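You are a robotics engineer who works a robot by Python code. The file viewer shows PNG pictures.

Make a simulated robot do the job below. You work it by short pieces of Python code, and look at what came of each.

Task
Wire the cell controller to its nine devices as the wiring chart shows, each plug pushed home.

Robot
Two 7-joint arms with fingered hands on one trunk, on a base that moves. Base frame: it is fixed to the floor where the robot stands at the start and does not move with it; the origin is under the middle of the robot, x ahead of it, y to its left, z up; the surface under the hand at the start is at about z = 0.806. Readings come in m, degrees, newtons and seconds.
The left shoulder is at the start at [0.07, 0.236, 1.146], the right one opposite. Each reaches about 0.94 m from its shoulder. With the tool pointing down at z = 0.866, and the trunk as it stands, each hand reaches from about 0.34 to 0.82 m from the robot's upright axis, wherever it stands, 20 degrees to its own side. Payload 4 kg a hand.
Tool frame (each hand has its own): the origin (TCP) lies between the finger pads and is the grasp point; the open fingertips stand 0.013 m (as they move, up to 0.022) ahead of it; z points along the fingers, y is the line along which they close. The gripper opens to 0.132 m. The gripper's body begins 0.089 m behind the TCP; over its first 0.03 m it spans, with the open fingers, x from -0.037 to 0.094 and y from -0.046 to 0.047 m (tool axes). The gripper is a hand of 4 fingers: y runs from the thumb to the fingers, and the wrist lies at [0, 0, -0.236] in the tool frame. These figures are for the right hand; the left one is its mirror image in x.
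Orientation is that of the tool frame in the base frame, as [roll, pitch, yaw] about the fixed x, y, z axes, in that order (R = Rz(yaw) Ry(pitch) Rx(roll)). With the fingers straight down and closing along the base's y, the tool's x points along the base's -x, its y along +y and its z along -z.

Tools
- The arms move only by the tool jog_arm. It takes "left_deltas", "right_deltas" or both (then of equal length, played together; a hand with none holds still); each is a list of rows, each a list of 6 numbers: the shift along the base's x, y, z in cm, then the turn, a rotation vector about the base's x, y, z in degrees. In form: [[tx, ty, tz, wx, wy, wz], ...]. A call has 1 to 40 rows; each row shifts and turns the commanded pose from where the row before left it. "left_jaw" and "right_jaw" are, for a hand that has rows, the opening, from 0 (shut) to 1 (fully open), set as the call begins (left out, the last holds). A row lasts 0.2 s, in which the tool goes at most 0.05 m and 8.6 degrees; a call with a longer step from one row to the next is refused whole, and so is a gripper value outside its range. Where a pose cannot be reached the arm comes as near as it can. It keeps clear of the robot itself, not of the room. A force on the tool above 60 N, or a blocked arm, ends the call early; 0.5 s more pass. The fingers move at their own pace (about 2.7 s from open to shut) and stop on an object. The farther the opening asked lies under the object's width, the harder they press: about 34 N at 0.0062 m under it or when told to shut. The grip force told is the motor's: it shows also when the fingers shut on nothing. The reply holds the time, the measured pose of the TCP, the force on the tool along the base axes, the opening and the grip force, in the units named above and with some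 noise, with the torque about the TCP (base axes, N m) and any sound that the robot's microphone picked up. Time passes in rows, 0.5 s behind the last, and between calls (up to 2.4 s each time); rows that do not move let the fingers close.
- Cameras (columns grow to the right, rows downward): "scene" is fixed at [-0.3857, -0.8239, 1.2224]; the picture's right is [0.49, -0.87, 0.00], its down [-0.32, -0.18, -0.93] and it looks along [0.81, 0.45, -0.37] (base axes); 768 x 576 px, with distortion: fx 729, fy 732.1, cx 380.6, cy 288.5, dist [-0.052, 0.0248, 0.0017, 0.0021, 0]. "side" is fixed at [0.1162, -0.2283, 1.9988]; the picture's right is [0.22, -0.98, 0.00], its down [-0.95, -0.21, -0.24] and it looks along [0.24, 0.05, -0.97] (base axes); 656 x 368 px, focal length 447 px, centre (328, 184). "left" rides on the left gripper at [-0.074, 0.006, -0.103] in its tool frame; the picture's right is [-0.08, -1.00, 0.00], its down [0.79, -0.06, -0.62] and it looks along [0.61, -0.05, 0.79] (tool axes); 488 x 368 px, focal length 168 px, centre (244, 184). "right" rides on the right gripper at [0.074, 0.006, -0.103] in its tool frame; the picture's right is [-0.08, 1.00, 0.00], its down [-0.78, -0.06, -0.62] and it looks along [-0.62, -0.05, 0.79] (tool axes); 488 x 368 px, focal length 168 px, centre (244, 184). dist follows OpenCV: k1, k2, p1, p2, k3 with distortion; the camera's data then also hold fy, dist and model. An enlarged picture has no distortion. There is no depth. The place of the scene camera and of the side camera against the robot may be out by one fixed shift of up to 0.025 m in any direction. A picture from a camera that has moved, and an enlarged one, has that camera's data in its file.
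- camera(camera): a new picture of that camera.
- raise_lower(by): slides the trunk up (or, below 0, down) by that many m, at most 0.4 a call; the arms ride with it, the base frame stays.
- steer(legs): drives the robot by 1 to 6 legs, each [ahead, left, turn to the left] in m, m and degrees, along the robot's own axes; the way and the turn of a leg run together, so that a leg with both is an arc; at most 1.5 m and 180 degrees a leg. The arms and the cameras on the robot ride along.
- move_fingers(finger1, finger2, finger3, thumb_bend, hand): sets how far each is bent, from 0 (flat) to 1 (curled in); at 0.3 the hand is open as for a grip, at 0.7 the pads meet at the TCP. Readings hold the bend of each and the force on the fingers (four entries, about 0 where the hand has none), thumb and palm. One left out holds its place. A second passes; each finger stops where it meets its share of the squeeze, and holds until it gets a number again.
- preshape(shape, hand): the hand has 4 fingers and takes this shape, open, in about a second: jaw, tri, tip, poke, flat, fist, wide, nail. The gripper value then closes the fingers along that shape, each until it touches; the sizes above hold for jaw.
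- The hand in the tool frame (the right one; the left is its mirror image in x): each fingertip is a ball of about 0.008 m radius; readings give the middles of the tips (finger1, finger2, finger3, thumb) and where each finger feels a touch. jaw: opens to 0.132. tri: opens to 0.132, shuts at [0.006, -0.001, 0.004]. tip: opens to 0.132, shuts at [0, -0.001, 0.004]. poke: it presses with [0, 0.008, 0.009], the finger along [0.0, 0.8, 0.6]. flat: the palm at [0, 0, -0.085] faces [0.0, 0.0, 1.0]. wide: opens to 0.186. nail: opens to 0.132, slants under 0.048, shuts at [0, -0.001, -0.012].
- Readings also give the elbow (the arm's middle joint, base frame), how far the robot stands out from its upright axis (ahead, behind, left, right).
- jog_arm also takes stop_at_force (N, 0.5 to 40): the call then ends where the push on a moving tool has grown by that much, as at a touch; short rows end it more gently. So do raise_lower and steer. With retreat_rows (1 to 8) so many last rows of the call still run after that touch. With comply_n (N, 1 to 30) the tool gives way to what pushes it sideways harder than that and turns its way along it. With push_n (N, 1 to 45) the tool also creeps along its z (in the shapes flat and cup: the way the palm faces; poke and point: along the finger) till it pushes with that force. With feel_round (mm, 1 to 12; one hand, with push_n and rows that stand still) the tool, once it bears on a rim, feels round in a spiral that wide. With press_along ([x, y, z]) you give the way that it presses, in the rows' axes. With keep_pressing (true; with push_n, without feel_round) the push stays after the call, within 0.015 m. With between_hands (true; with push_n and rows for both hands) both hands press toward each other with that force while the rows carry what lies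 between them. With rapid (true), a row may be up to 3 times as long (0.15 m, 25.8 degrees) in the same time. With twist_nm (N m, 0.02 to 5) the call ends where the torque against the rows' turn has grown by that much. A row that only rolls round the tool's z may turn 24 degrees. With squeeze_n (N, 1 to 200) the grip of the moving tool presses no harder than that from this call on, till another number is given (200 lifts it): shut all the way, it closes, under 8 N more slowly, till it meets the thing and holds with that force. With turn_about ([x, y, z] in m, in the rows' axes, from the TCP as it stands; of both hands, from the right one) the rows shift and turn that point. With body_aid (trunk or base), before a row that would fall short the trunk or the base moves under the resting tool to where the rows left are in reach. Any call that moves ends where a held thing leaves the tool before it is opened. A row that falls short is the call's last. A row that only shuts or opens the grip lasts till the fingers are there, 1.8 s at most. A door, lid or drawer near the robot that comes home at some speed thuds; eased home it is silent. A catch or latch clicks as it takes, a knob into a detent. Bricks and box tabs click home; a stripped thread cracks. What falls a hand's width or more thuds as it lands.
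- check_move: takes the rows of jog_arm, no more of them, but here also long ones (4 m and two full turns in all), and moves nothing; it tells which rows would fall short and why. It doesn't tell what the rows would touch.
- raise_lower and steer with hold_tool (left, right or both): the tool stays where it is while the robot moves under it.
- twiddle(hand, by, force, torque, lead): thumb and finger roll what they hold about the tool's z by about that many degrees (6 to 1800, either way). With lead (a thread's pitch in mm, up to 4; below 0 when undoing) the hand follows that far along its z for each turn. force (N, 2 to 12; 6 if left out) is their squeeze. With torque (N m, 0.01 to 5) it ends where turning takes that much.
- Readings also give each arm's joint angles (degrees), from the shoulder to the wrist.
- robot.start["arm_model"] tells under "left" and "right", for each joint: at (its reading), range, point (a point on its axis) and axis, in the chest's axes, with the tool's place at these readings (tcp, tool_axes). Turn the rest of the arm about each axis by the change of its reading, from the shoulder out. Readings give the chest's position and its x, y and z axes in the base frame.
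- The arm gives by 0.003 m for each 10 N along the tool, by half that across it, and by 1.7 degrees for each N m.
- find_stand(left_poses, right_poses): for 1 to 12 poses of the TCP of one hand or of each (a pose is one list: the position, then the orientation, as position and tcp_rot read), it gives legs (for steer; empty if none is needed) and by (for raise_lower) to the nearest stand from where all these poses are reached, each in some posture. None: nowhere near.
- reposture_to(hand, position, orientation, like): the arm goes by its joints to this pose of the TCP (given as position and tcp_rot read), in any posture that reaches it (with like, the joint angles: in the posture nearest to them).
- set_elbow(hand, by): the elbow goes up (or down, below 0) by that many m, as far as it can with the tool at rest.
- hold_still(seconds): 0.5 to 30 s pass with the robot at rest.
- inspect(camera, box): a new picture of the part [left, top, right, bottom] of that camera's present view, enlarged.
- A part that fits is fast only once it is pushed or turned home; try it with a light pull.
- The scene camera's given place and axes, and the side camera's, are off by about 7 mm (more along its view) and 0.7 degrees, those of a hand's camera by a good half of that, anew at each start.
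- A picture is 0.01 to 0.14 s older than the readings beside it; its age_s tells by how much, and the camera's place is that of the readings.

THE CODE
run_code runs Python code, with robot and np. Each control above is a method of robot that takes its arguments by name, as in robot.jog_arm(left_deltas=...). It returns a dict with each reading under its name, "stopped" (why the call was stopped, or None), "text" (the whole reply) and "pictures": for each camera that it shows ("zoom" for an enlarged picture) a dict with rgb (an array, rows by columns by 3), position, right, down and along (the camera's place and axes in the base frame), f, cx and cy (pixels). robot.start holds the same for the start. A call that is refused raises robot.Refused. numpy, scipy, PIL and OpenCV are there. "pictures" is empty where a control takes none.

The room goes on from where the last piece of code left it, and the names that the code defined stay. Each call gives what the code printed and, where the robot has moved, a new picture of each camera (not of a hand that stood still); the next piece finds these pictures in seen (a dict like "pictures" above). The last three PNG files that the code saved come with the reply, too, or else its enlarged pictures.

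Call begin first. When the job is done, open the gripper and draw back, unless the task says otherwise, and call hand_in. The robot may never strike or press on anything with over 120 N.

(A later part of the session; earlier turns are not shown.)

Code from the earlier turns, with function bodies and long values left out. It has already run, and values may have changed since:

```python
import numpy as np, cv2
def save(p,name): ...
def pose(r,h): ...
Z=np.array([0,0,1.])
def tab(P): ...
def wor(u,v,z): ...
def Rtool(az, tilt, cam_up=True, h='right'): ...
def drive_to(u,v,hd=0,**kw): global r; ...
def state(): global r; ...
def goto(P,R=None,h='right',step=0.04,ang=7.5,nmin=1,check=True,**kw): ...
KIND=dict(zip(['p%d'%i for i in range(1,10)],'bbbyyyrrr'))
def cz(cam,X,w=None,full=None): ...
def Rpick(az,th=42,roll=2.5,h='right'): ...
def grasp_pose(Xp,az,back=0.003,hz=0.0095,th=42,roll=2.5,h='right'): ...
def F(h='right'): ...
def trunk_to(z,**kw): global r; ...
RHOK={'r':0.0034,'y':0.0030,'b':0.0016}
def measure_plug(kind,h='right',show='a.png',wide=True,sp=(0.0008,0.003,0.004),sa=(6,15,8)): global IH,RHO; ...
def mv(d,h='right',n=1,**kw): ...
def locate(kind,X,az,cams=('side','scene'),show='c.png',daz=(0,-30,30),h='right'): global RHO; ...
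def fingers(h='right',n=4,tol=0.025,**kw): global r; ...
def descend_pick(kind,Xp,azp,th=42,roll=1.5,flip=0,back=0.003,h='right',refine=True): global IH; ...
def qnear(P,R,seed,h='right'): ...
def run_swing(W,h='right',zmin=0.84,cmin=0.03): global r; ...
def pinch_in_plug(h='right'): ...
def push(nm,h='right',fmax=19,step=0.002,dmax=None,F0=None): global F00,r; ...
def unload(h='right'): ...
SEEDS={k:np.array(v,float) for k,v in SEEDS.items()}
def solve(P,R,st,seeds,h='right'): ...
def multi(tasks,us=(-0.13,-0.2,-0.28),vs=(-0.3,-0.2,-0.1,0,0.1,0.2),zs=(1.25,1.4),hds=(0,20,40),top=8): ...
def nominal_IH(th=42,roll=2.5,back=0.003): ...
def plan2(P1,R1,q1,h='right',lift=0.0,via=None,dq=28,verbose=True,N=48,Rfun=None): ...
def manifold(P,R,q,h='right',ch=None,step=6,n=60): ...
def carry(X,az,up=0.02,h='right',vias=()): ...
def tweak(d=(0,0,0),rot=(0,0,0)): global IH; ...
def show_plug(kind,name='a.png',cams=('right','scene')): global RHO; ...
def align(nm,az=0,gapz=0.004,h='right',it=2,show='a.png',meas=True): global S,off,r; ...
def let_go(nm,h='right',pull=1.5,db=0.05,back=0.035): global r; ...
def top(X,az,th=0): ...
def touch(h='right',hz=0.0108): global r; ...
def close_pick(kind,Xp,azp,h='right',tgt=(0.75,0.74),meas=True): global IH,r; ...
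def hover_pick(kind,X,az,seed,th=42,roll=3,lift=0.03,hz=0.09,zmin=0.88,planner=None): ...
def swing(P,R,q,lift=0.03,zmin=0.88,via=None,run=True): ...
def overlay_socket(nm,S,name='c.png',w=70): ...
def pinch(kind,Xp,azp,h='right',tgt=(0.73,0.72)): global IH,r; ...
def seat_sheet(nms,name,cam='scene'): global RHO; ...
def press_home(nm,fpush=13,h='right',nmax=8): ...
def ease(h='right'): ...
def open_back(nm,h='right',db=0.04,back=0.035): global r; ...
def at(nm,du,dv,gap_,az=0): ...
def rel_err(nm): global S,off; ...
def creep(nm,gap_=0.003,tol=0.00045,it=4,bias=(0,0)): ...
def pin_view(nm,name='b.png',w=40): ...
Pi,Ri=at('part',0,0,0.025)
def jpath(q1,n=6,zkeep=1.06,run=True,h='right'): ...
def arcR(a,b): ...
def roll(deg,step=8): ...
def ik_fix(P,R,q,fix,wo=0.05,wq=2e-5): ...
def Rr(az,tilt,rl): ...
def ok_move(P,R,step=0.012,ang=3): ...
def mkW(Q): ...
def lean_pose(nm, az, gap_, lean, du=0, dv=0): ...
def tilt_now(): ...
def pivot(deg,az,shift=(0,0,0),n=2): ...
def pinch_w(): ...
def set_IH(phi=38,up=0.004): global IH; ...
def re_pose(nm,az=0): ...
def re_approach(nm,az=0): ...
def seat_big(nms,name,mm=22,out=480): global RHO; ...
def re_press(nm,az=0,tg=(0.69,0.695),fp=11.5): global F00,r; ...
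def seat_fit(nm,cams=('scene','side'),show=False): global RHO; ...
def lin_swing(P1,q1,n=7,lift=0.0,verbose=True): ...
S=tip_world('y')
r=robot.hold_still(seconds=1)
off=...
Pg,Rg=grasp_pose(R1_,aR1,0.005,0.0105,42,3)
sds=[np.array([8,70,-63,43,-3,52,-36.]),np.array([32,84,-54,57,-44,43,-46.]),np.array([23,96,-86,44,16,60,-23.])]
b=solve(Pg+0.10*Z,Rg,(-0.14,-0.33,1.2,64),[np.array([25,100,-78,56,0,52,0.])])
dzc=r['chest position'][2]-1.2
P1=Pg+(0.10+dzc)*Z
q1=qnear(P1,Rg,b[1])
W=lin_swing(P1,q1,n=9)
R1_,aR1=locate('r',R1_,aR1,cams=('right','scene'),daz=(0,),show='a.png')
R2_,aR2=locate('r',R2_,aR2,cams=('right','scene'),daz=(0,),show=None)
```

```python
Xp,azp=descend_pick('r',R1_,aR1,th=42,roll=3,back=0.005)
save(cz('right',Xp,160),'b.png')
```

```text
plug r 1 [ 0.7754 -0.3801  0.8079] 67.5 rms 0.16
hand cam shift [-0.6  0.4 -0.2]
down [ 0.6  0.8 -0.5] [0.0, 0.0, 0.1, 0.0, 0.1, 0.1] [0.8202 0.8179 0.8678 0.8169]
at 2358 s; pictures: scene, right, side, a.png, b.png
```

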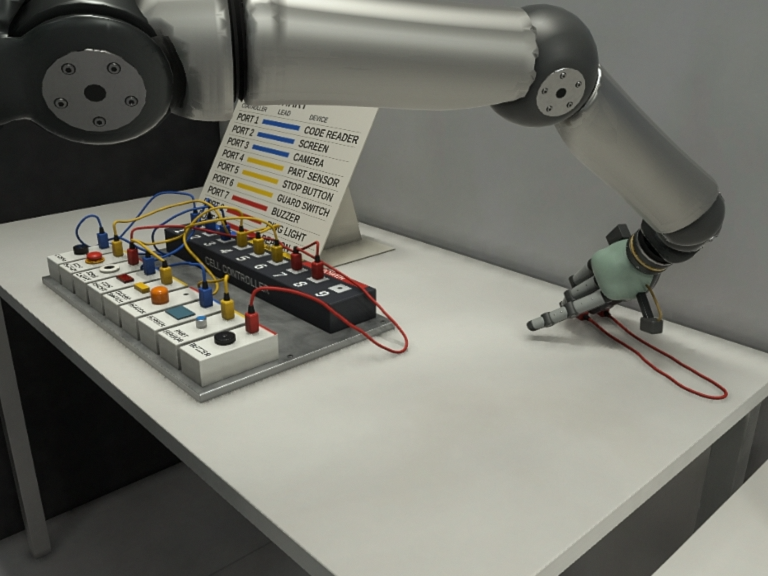

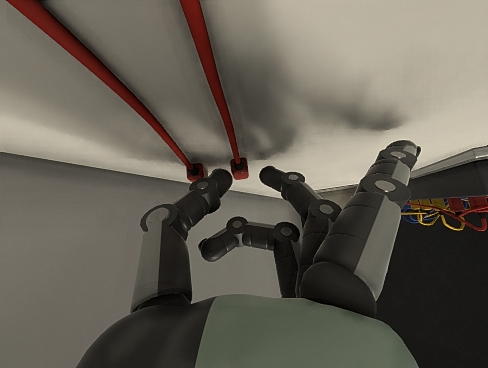

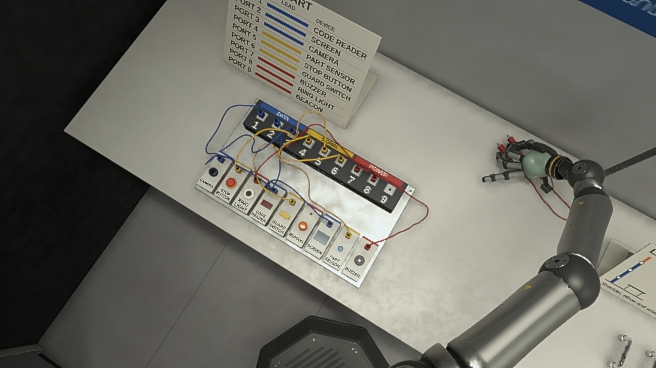

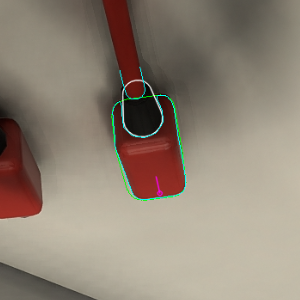

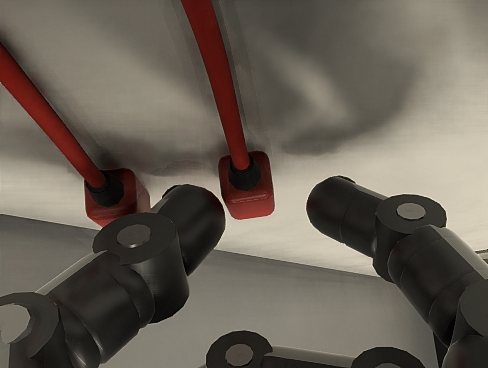

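```python
close_pick('r',Xp,azp);show_plug('r','b.png')
```

```text
touch [-0.2  0.5  1.9] [0.0, 0.0, 0.0, 0.0, 1.5, 0.0] [0.0149 0.0128 0.0624 0.0124]
closed [0.0, 0.67, 1.0, 0.69] [0.1, 13.1, 0.0, 0.0, 15.1, 0.1] gap 9.4
[0.0, 12.8, 0.0, 0.0, 12.9, 0.0]
fit 1 d [-0.3 -0.2  0.5] rot [ 1.   1.  -0.8] off [] rms 0.174
in hand [-0.7  1.9 11.3] phi 46.9 axis [ 0.384  0.923 -0.019]
pinch [-5.  -0.7  4.8]
at 2363 s; pictures: scene, right, side, a.png, b.png
```

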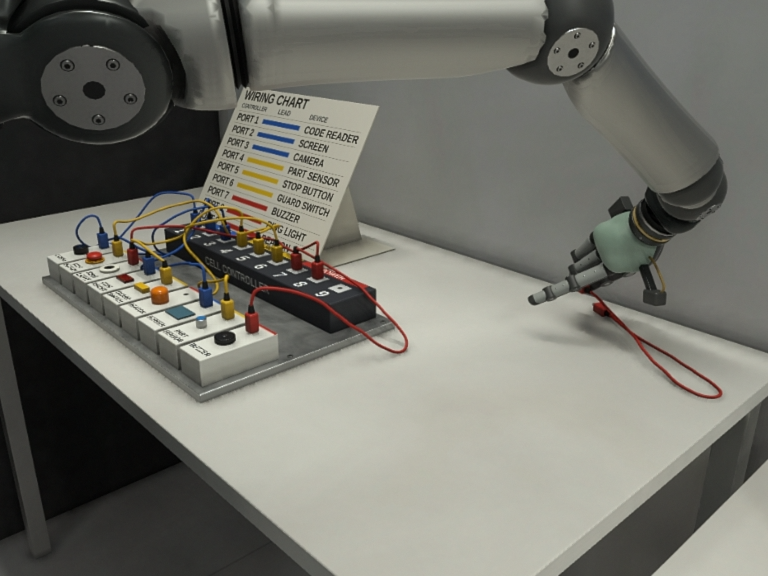

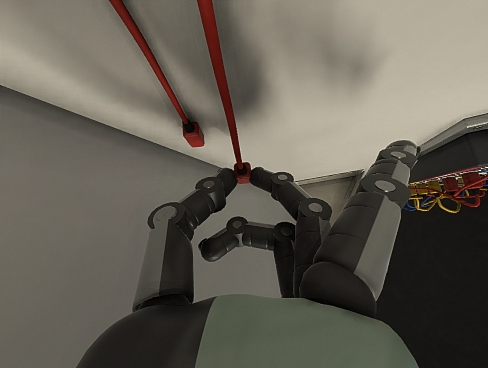

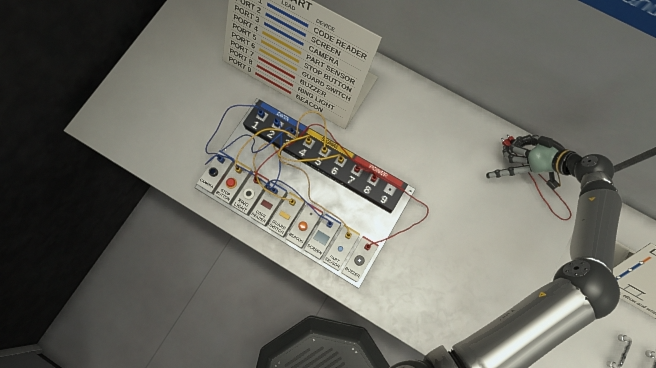

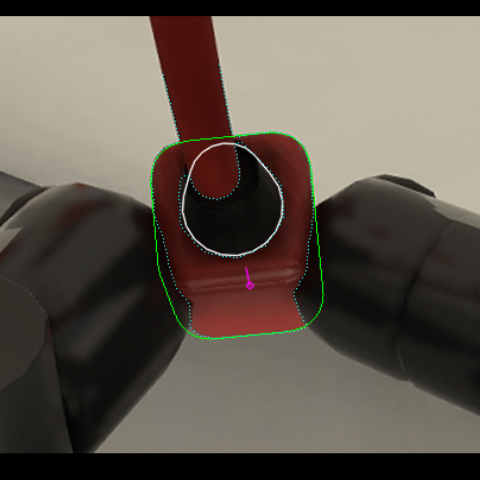

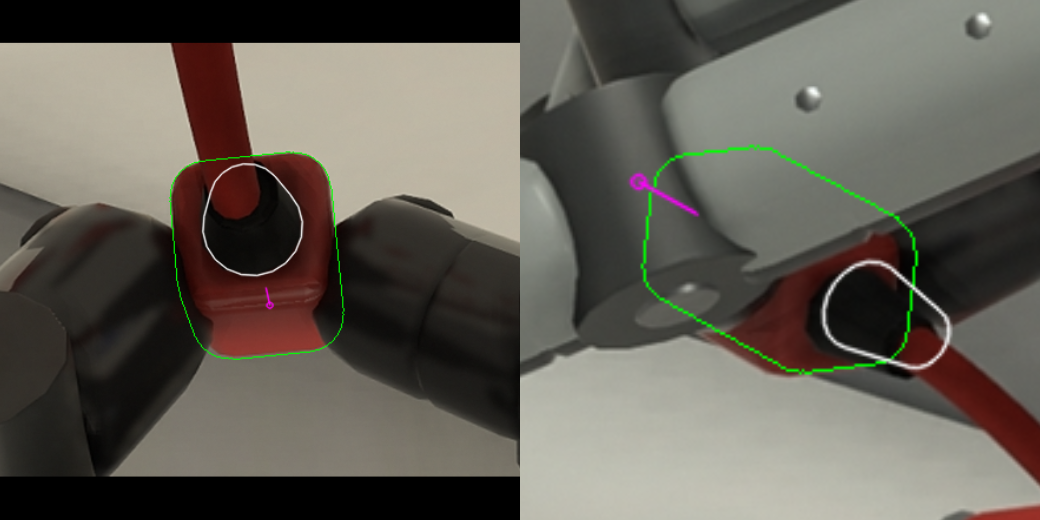

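```python
state()
```

```text
at 2364 s; pictures: scene, side
```

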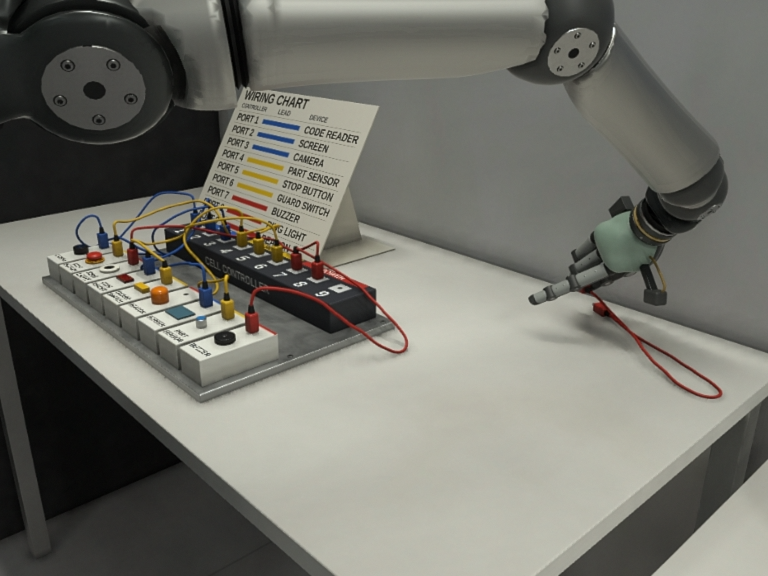

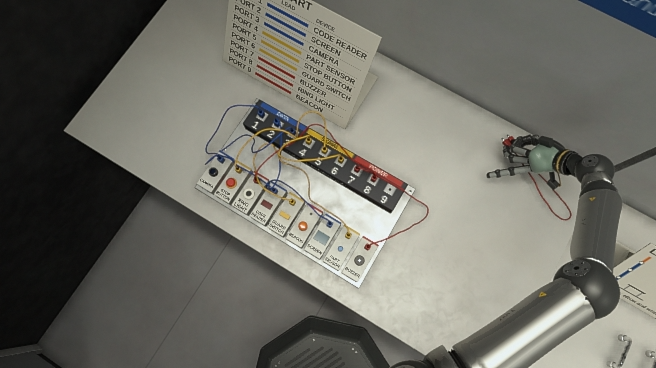

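```python
P,R=pose(r,'right');print(tab(P),r['right_finger forces'],r['right_bend'],r['right_joint angles'])
mv(wor(-0.03,0,0.04)-wor(0,0,0),n=5,stop_at_force=5);print(r['stopped'])
fingers(finger1=0.45)
print(r['right_finger forces'],r['right_bend'])
```

```text
[ 0.7732 -0.3864  0.8579] [0.0, 12.9, 0.1, 0.0, 12.9, 0.1] [0.0, 0.67, 1.0, 0.69] [28.7, 97.8, -90.0, 51.8, 20.5, 49.3, 13.4]
None
[0.1, 12.7, 0.0, 0.0, 12.7, 0.0] [0.44, 0.67, 1.0, 0.69]
at 2371 s; pictures: scene, right, side
```

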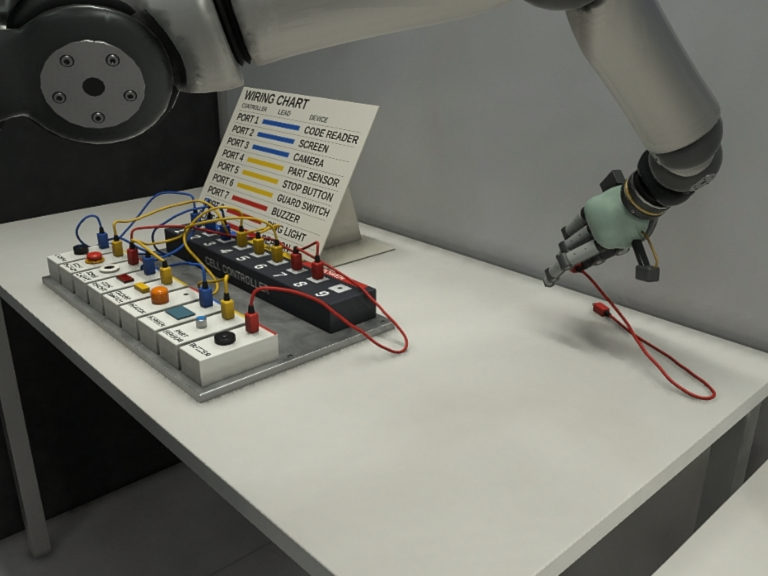

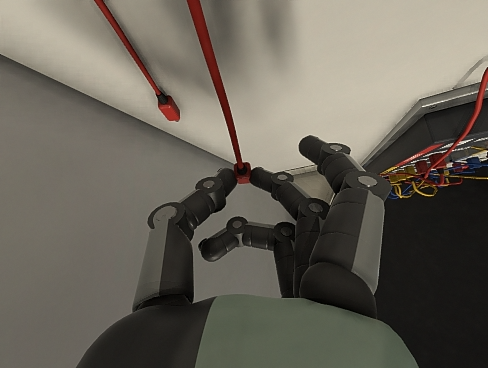

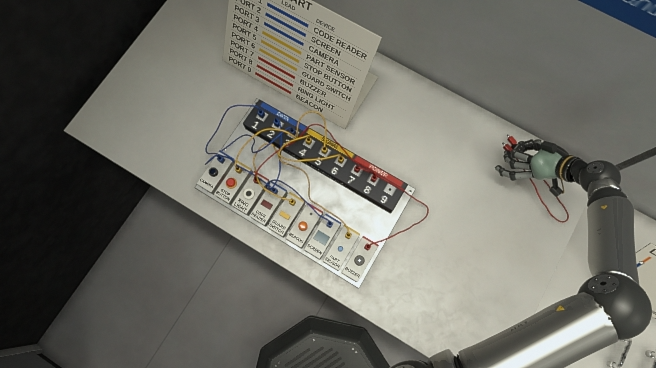

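```python
r=robot.raise_lower(by=0.22,stop_at_force=5);print(r['stopped'],tab(r['right_position']),r['right_finger forces'],r['chest position'])
goto(wor(0.68,-0.44,1.15),Rpick(45,65,0,'right'),step=0.01,ang=3)
print(r['stopped'],tab(r['right_position']),r['right_finger forces'],r['right_joint angles'])
```

```text
None [ 0.742  -0.3878  1.1157] [0.0, 12.5, 0.0, 0.0, 12.5, 0.1] [-0.2314, -0.2767, 1.4193]
None [ 0.6802 -0.4377  1.1514] [0.1, 12.3, 0.0, 0.1, 12.3, 0.0] [48.2, 123.8, -118.4, 97.7, 42.4, 9.9, 12.0]
at 2388 s; pictures: scene, right, left, side
```

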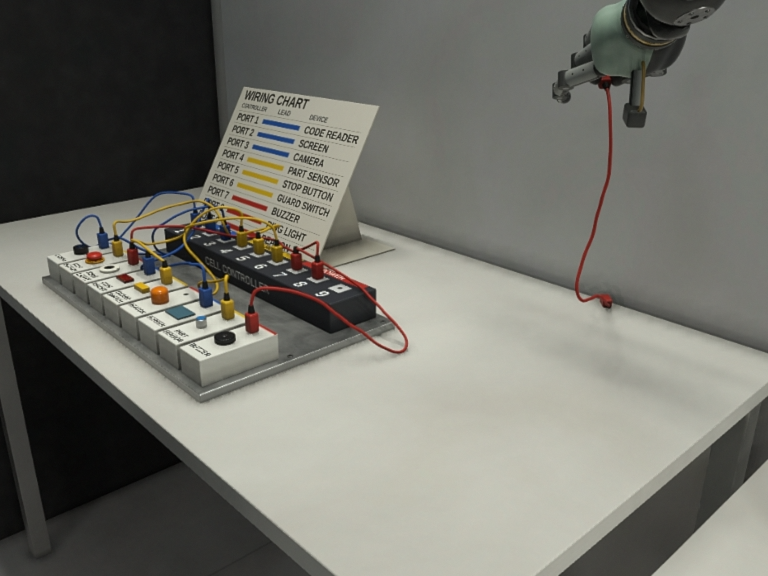

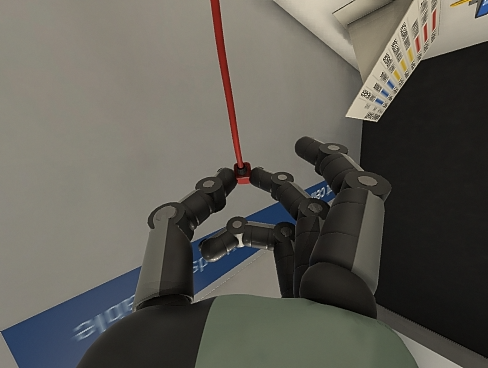

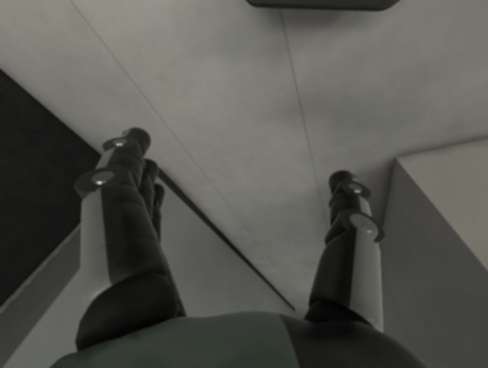

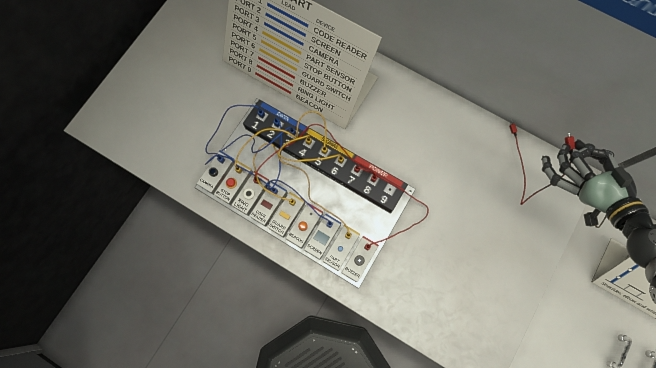

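```python
drive_to(-0.15,-0.25,25,hold_tool='right')
print(tab(r['right_position']),r['right_finger forces'],r['right_joint angles'])
print(ok_move(wor(0.62,-0.48,1.36),Rpick(30,95,0,'right')))
```

```text
base [-0.1484 -0.2546  0.    ] 26.0 None
[ 0.6838 -0.4248  1.151 ] [0.0, 12.1, 0.0, 0.0, 12.3, 0.0] [49.5, 82.5, -68.1, 86.1, -8.7, 14.1, -11.1]
(True, 'every row is in reach\nright fingertips at the last pose, as now bent (base frame): [[0.43, -0.602, 1.338], [0.436, -0.637, 1.361], [0.393, -0.682, 1.3')
at 2397 s; pictures: scene, right, left, side
```

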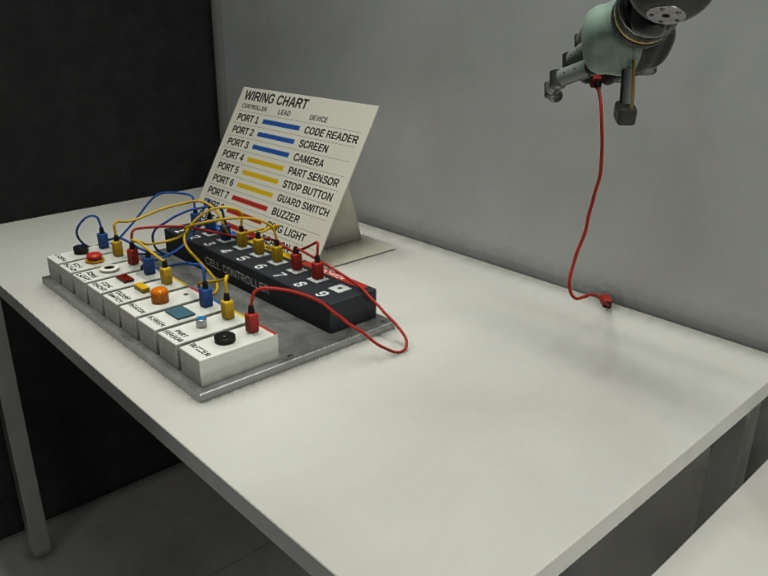

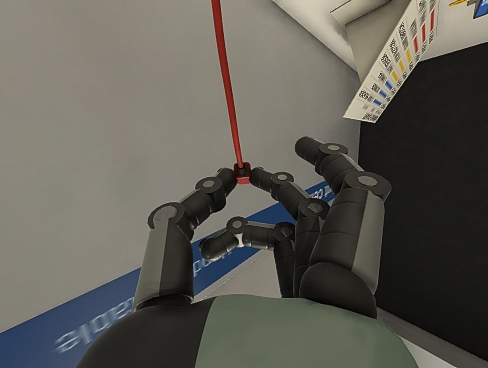

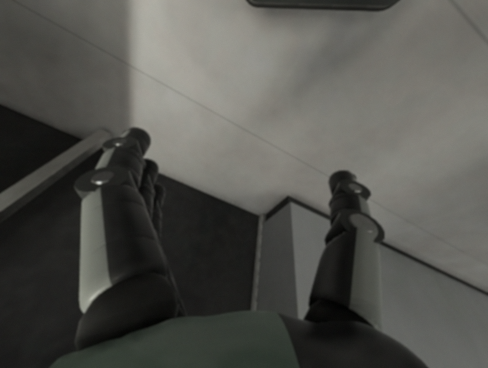

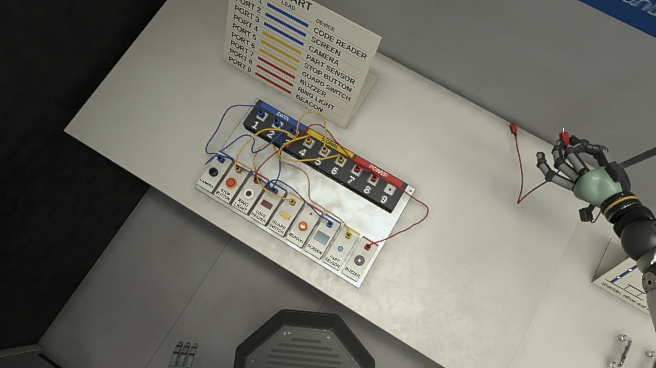

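```python
goto(wor(0.62,-0.48,1.36),Rpick(30,95,0,'right'),step=0.007,ang=2)
r=robot.hold_still(seconds=2)
print(r['stopped'],tab(r['right_position']),r['right_finger forces'],r['right_joint angles'])
```

```text
None [ 0.6164 -0.482   1.3601] [0.1, 12.0, 0.0, 0.0, 12.0, 0.0] [45.4, 105.7, -74.2, 113.6, 34.9, -5.2, -1.2]
at 2407 s; pictures: scene, right, side
```

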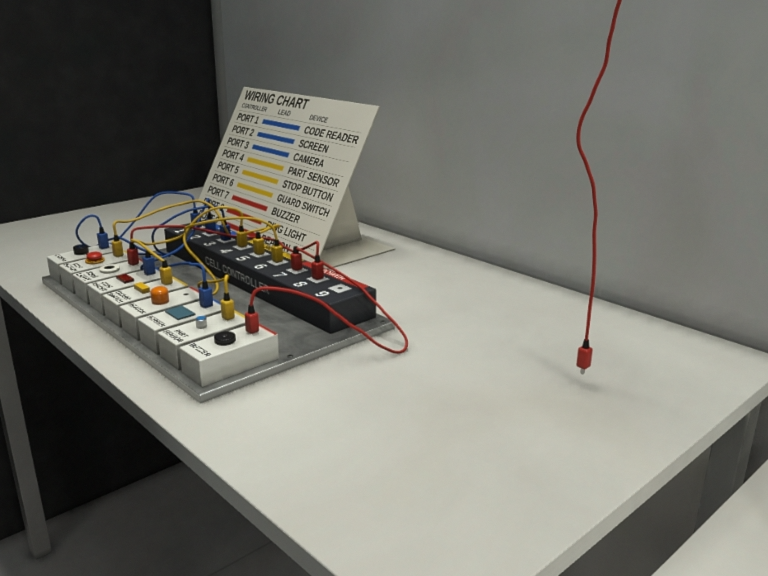

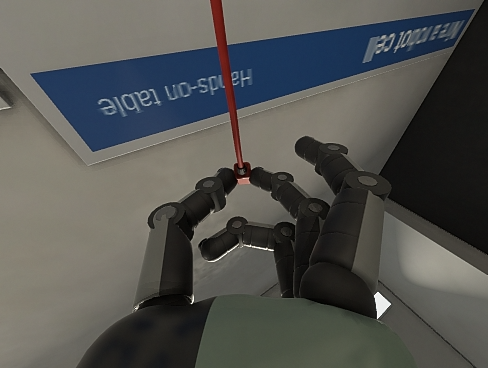

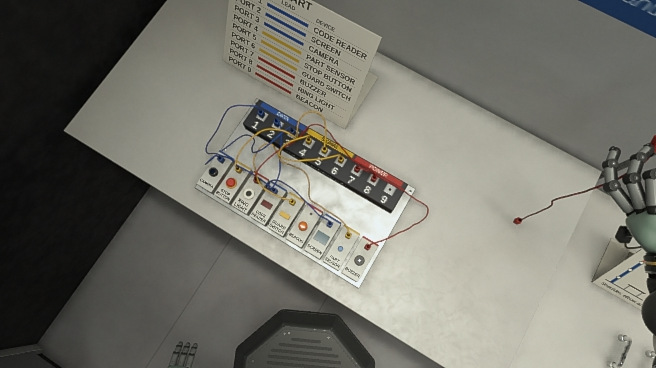

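```python
goto(wor(0.63,-0.48,1.335),Rpick(30,95,0,'right'),step=0.006,ang=2)
goto(wor(0.63,-0.41,1.285),Rpick(30,92,0,'right'),step=0.006,ang=2)
goto(wor(0.61,-0.28,1.11),Rpick(25,62,0,'right'),step=0.008,ang=2)
r=robot.hold_still(seconds=1)
print(r['stopped'],tab(r['right_position']),r['right_finger forces'],r['right_joint angles'])
```

```text
None [ 0.6075 -0.279   1.109 ] [0.0, 12.0, 0.0, 0.1, 12.1, 0.1] [49.9, 70.8, -74.4, 111.1, -2.8, -40.8, -3.1]
at 2420 s; pictures: scene, right, side
```

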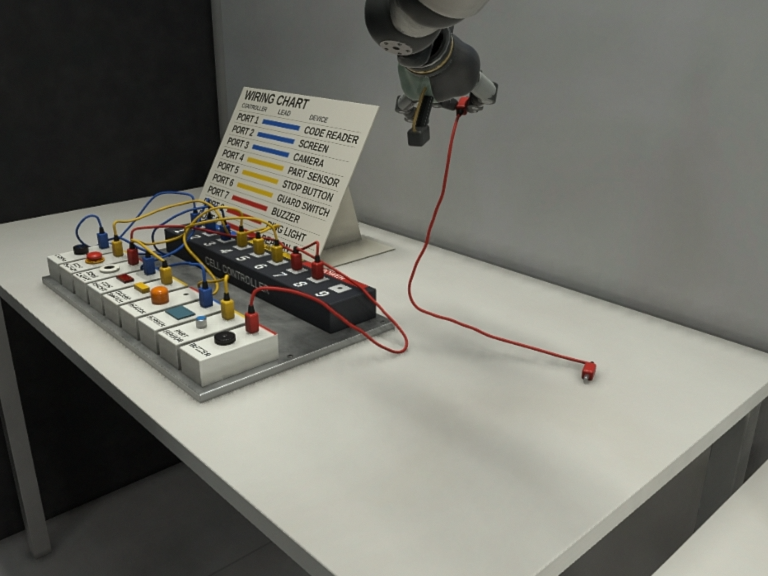

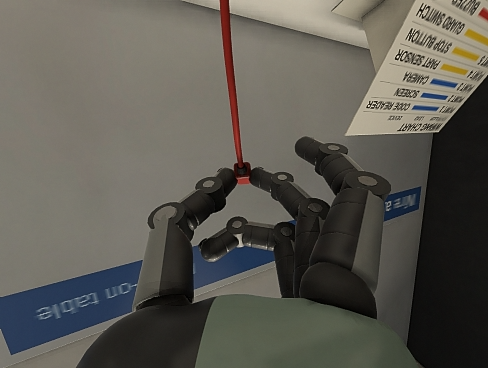

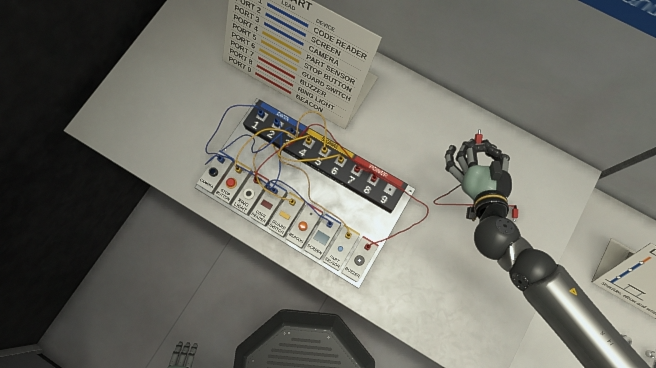

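```python
z=cz('scene',wor(0.61,-0.50,0.81),130);save(z['rgb'],'a.png')
z=cz('side',wor(0.61,-0.48,0.81),100);save(z['rgb'],'b.png')
```

```text
at 2420 s; pictures: a.png, b.png
```

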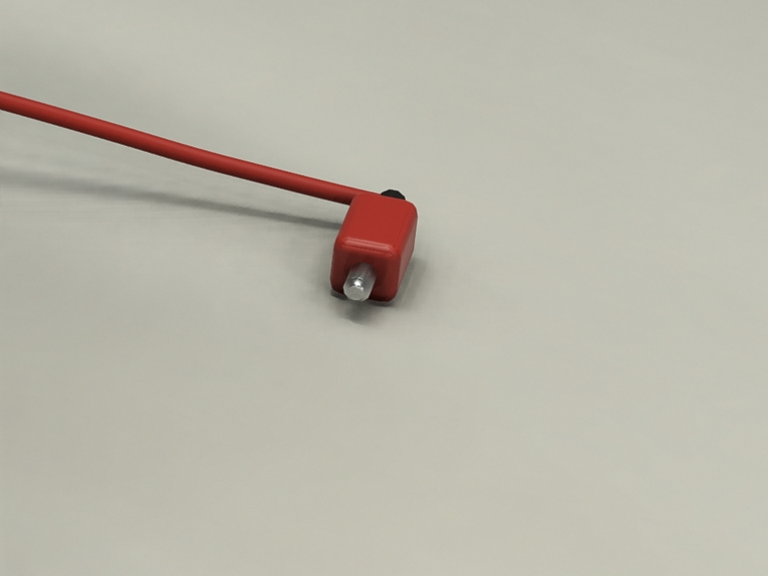

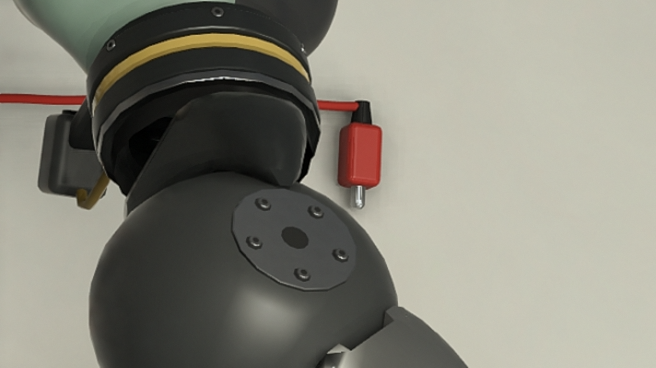

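```python
goto(wor(0.60,-0.18,1.21),Rpick(25,78,0,'right'),step=0.007,ang=2)
r=robot.hold_still(seconds=1)
print(r['stopped'],tab(r['right_position']),r['right_finger forces'],r['right_joint angles'])
z=cz('side',wor(0.61,-0.45,0.81),100);save(z['rgb'],'b.png')
```

```text
None [ 0.6026 -0.1796  1.2122] [0.0, 12.1, 0.1, 0.1, 12.1, 0.0] [53.8, 60.0, -76.3, 114.5, 19.7, -51.2, -22.3]
at 2426 s; pictures: scene, right, side, b.png
```

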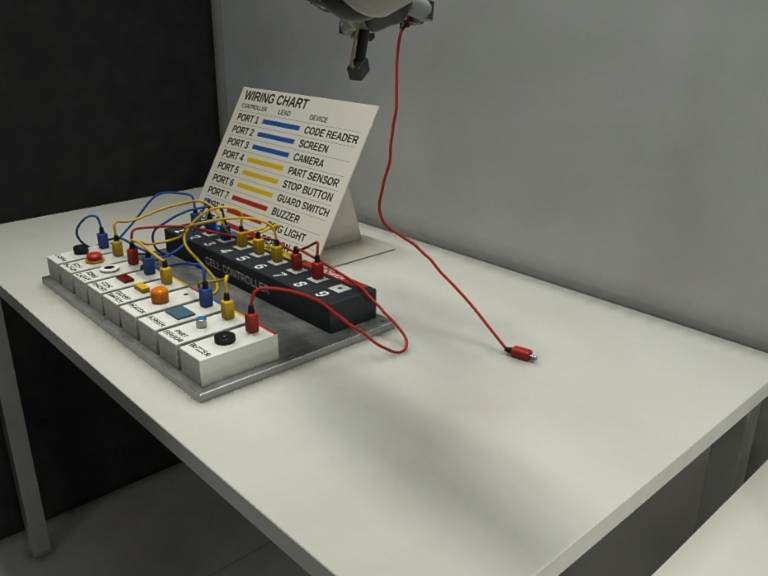

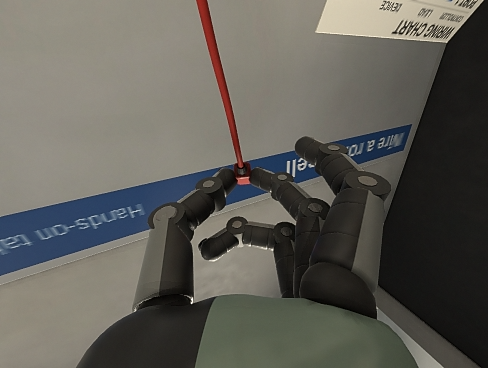

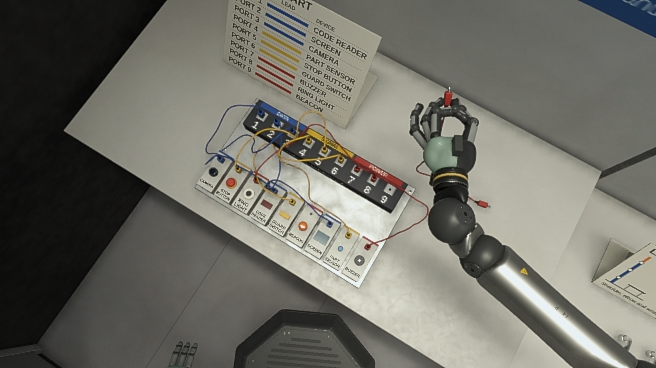

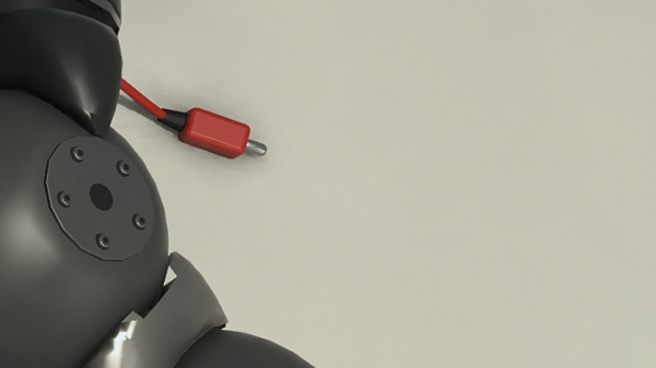

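```python
goto(wor(0.58,-0.22,1.08),Rpick(25,62,0,'right'),step=0.008,ang=2)
state()
Xt,azt=locate('red',wor(0.60,-0.41,0.81),-78)
print(r['right_joint angles'],r['chest position'],SEEDS)
Pi,Ri=at('p9',0,0,0.03,0);print(tab(Pi),tab(Ri[:,2]))
o=multi([(Pi,Ri,['ins0u']),(wor(0.52,-0.20,1.08),Rtool(0,48),['ins0u'])],us=(-0.2,-0.24,-0.28),vs=(-0.3,-0.25,-0.2),zs=(1.3,1.42),hds=(25,))
```

```text
Traceback (most recent call last):
  File "code348", line 3, in <module>
    Xt,azt=locate('red',wor(0.60,-0.41,0.81),-78)
           ~~~~~~^^^^^^^^^^^^^^^^^^^^^^^^^^^^^^^^
  File "code54", line 6, in locate
    global RHO;RHO=RHOK[kind];z0=ZT+DIM[kind][2]/2
                   ~~~~^^^^^^
KeyError: 'red'
at 2430 s; pictures: scene, right, side
```

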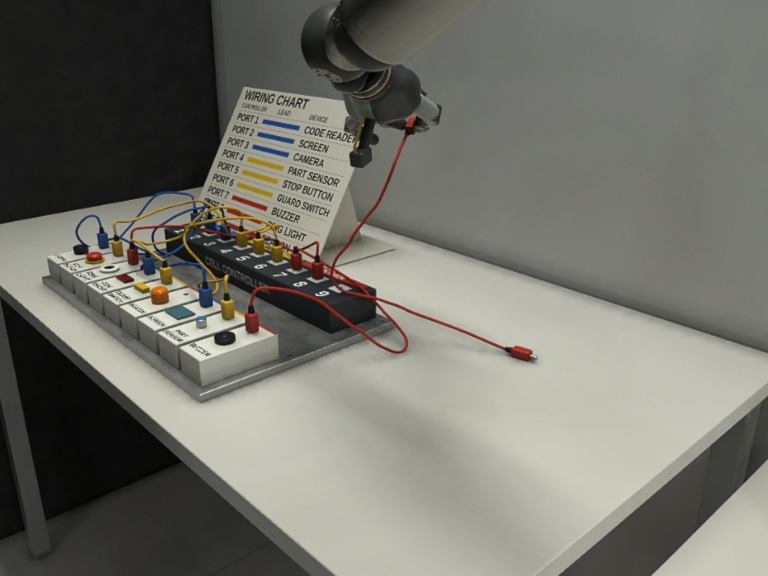

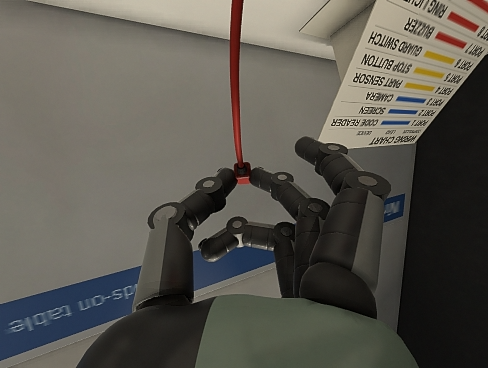

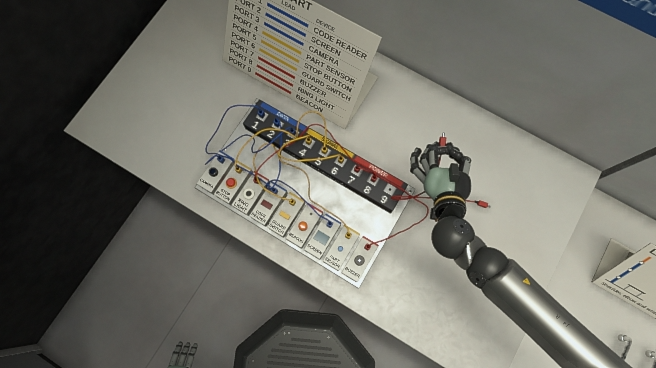

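```python
print(KIND,RHOK)
kr=KIND['p9']
Xt,azt=locate(kr,wor(0.60,-0.41,0.81),-78)
print(r['right_joint angles'],r['chest position'],SEEDS)
Pi,Ri=at('p9',0,0,0.03,0);print(tab(Pi),tab(Ri[:,2]))
o=multi([(Pi,Ri,['ins0u']),(wor(0.55,-0.22,1.08),Rtool(0,48),['ins0u'])],us=(-0.2,-0.24,-0.28),vs=(-0.3,-0.25,-0.2),zs=(1.3,1.42),hds=(25,))
```

```text
{'p1': 'b', 'p2': 'b', 'p3': 'b', 'p4': 'y', 'p5': 'y', 'p6': 'y', 'p7': 'r', 'p8': 'r', 'p9': 'r', 'camera': 'b', 'stop': 'y', 'ring': 'r', 'code': 'b', 'guard': 'y', 'beacon': 'r', 'screen': 'b', 'part': 'y', 'buzzer': 'r'} {'r': 0.0034, 'y': 0.003, 'b': 0.0016}
plug r 2 [ 0.6061 -0.4007  0.8078] -79.7 rms 0.174
[47.4, 61.8, -76.8, 111.0, 5.1, -49.1, -9.7] [-0.2177, -0.1922, 1.4223] {'ins0u': array([  72.,   20., -110.,   90.,  -45.,  -60., -120.]), 'ins0d': array([ -9.,  14., -38., 107.,  49., -49.,  93.]), 'ins90': array([  0.,  60., -20.,  85., -45.,  18., 115.]), 'p80': array([ 50.,  48., -80.,  60., -47.,  28., -70.]), 'p-50': array([  34.,   11.,  -48.,   62.,  -32., -101.,   61.]), 'p0': array([ 14.,  30., -40.,  90., -17., -63.,  10.]), 'p90b': array([  76.,   36., -114.,   29.,  -43.,   61.,  -58.]), 'p90c': array([ 10.,  60., -20.,  85., -45.,  18., -70.])}
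[ 0.4901 -0.1628  0.9186] [ 0.7291 -0.037  -0.6834]
38 (-0.28, -0.2, 1.42, 25) [70, 31, -108, 71, -34, -50, -125] [83, 46, -101, 84, -46, -44, -129]
35 (-0.28, -0.25, 1.42, 25) [69, 23, -107, 63, -37, -49, -123] [83, 38, -100, 78, -49, -44, -126]
33 (-0.24, -0.2, 1.42, 25) [68, 33, -106, 79, -37, -56, -121] [81, 49, -97, 92, -51, -49, -125]
33 (-0.28, -0.3, 1.42, 25) [69, 14, -106, 53, -38, -47, -123] [83, 30, -100, 71, -51, -44, -124]
29 (-0.24, -0.25, 1.42, 25) [68, 25, -105, 72, -41, -56, -119] [81, 41, -96, 87, -55, -50, -121]
26 (-0.2, -0.2, 1.42, 25) [66, 34, -105, 86, -41, -62, -117] [79, 50, -94, 100, -58, -54, -118]
26 (-0.24, -0.3, 1.42, 25) [68, 17, -103, 63, -43, -54, -119] [81, 33, -96, 80, -58, -50, -119]
21 (-0.2, -0.25, 1.42, 25) [66, 26, -102, 79, -46, -62, -115] [79, 42, -94, 94, -63, -55, -113]
at 2430 s; pictures: c.png
```

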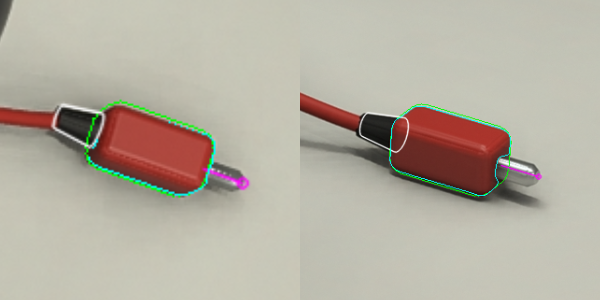

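```python
goto(wor(0.60,-0.25,1.10),None,step=0.008)
drive_to(-0.255,-0.22,25,hold_tool='right')
Pn=wor(0.58,-0.25,1.08);Rn=Rtool(0,48)
qn=qnear(Pn,Rn,[82,44,-99,84,-48,-46,-126]);print(qn.round(),r['right_joint angles'])
W=lin_swing(Pn,qn,n=8,lift=0.02)
```

```text
base [-0.259  -0.2185  0.    ] 24.799999999999997 None
[  83.   47. -101.   84.  -45.  -43. -131.] [55.1, 60.5, -72.2, 89.2, -9.5, -28.6, -4.3]
[ 59  61 -75  90 -14 -31 -20] [ 0.595 -0.25   1.109] z [ 0.8   0.34 -0.5 ] x [-0.29 -0.51 -0.81] zmin 1.060 chart 0.222 dev 0.000
[ 63  60 -78  90 -19 -33 -36] [ 0.593 -0.25   1.113] z [ 0.79  0.31 -0.53] x [-0.13 -0.76 -0.64] zmin 1.039 chart 0.218 dev 0.000
[ 68  60 -81  91 -23 -35 -52] [ 0.591 -0.25   1.114] z [ 0.78  0.27 -0.56] x [ 0.05 -0.92 -0.38] zmin 1.027 chart 0.218 dev 0.000
[ 72  58 -85  90 -28 -37 -68] [ 0.589 -0.25   1.112] z [ 0.77  0.23 -0.6 ] x [ 0.23 -0.97 -0.08] zmin 1.024 chart 0.218 dev 0.001
[ 75  56 -88  89 -33 -39 -83] [ 0.586 -0.25   1.108] z [ 0.76  0.18 -0.62] x [ 0.4  -0.89  0.24] zmin 1.023 chart 0.223 dev 0.001
[ 78  54 -92  88 -37 -40 -99] [ 0.584 -0.25   1.1  ] z [ 0.75  0.12 -0.65] x [ 0.54 -0.68  0.5 ] zmin 1.023 chart 0.233 dev 0.001
[  81   51  -96   86  -42  -42 -115] [ 0.582 -0.25   1.091] z [ 0.75  0.06 -0.66] x [ 0.63 -0.36  0.68] zmin 1.029 chart 0.236 dev 0.001
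[  83   47 -101   84  -45  -43 -131] [ 0.58 -0.25  1.08] z [ 0.74 -0.   -0.67] x [0.67 0.   0.74] zmin 1.044 chart 0.234 dev 0.001
at 2436 s; pictures: scene, right, left, side
```

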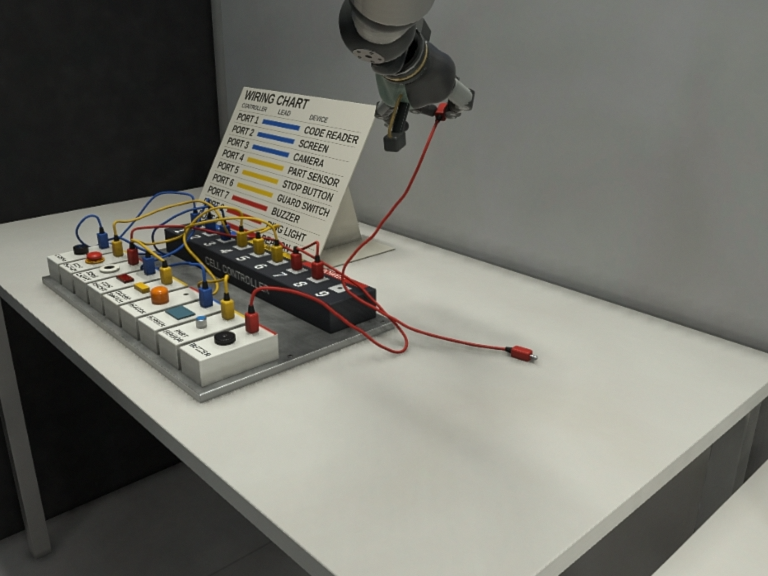

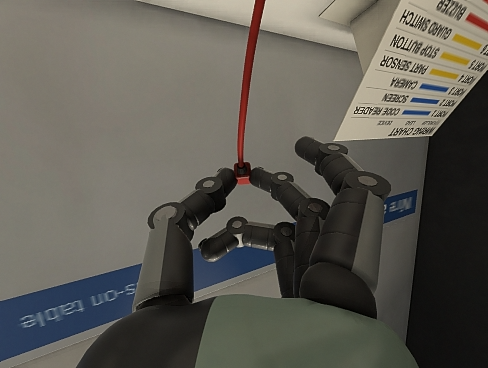

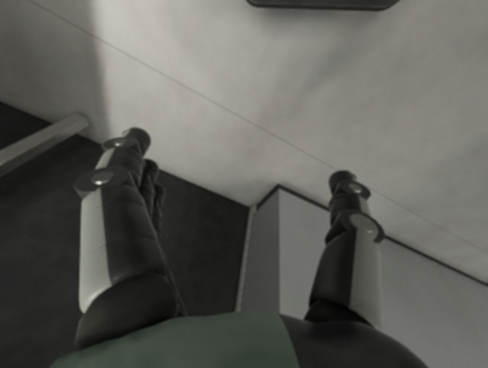

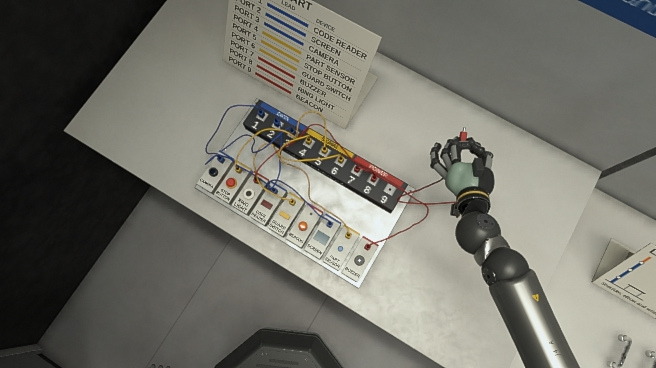

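```python
run_swing(W,zmin=0.95)
state()
measure_plug('r',wide=True,sp=(0.0003,0.003,0.004));print(pinch_in_plug('right'))
```

```text
swung [83.5, 47.8, -100.4, 85.1, -45.4, -43.8, -130.3] [0.1, 12.0, 0.0, 0.0, 12.2, 0.0]
fit 1 d [ 0.1 -0.1  0.1] rot [ 1.3 -2.5 -0.3] off [] rms 0.165
in hand [-0.8  1.8 11.3] phi 49.4 axis [-0.025  0.022 -0.999]
[-4.3 -1.1  5.4]
at 2448 s; pictures: scene, right, side, a.png
```

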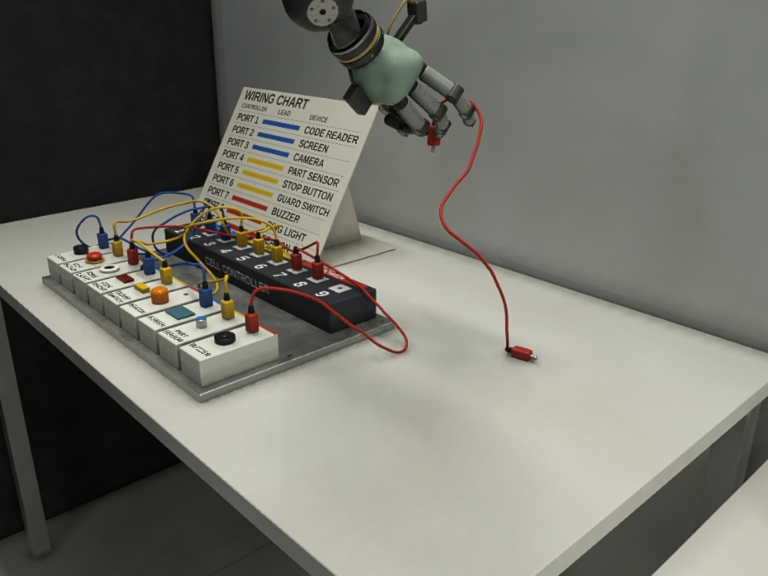

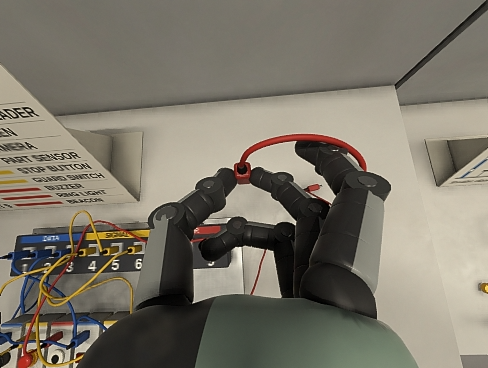

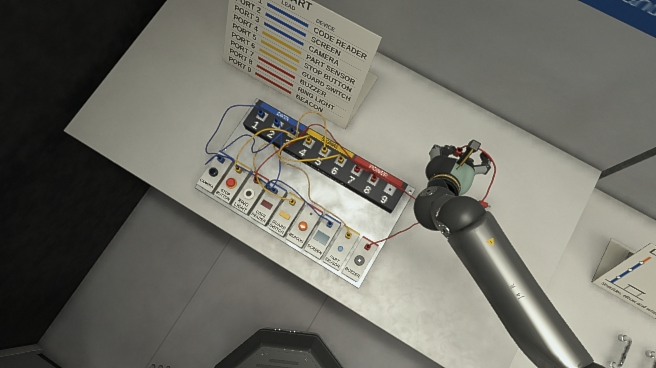

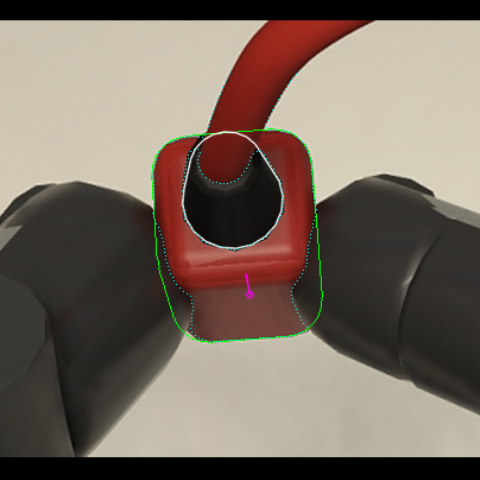

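```python
P_,R_=at('p9',0,0,0.06,0)
goto(P_,R_,step=0.01,ang=3)
P_,R_=at('p9',0,0,0.022,0)
goto(P_,R_,step=0.006,ang=3,stop_at_force=4)
print(r['stopped'],F(),r['right_finger forces'],r['right_joint angles'])
e=rel_err('p9');print(tab(off)-tab(np.zeros(3)) if off is not None else None)
overlay_socket('p9',S);pin_view('p9',w=70)
```

```text
None [ 0.3  0.5 -0.3] [0.0, 12.1, 0.0, 0.0, 12.1, 0.0] [68.6, 29.4, -109.8, 75.6, -32.0, -56.5, -123.6]
no sockets seen
  err [-3.2 -0.7 20. ]
[0.0001 0.     0.    ]
at 2454 s; pictures: scene, right, side, c.png, b.png
```

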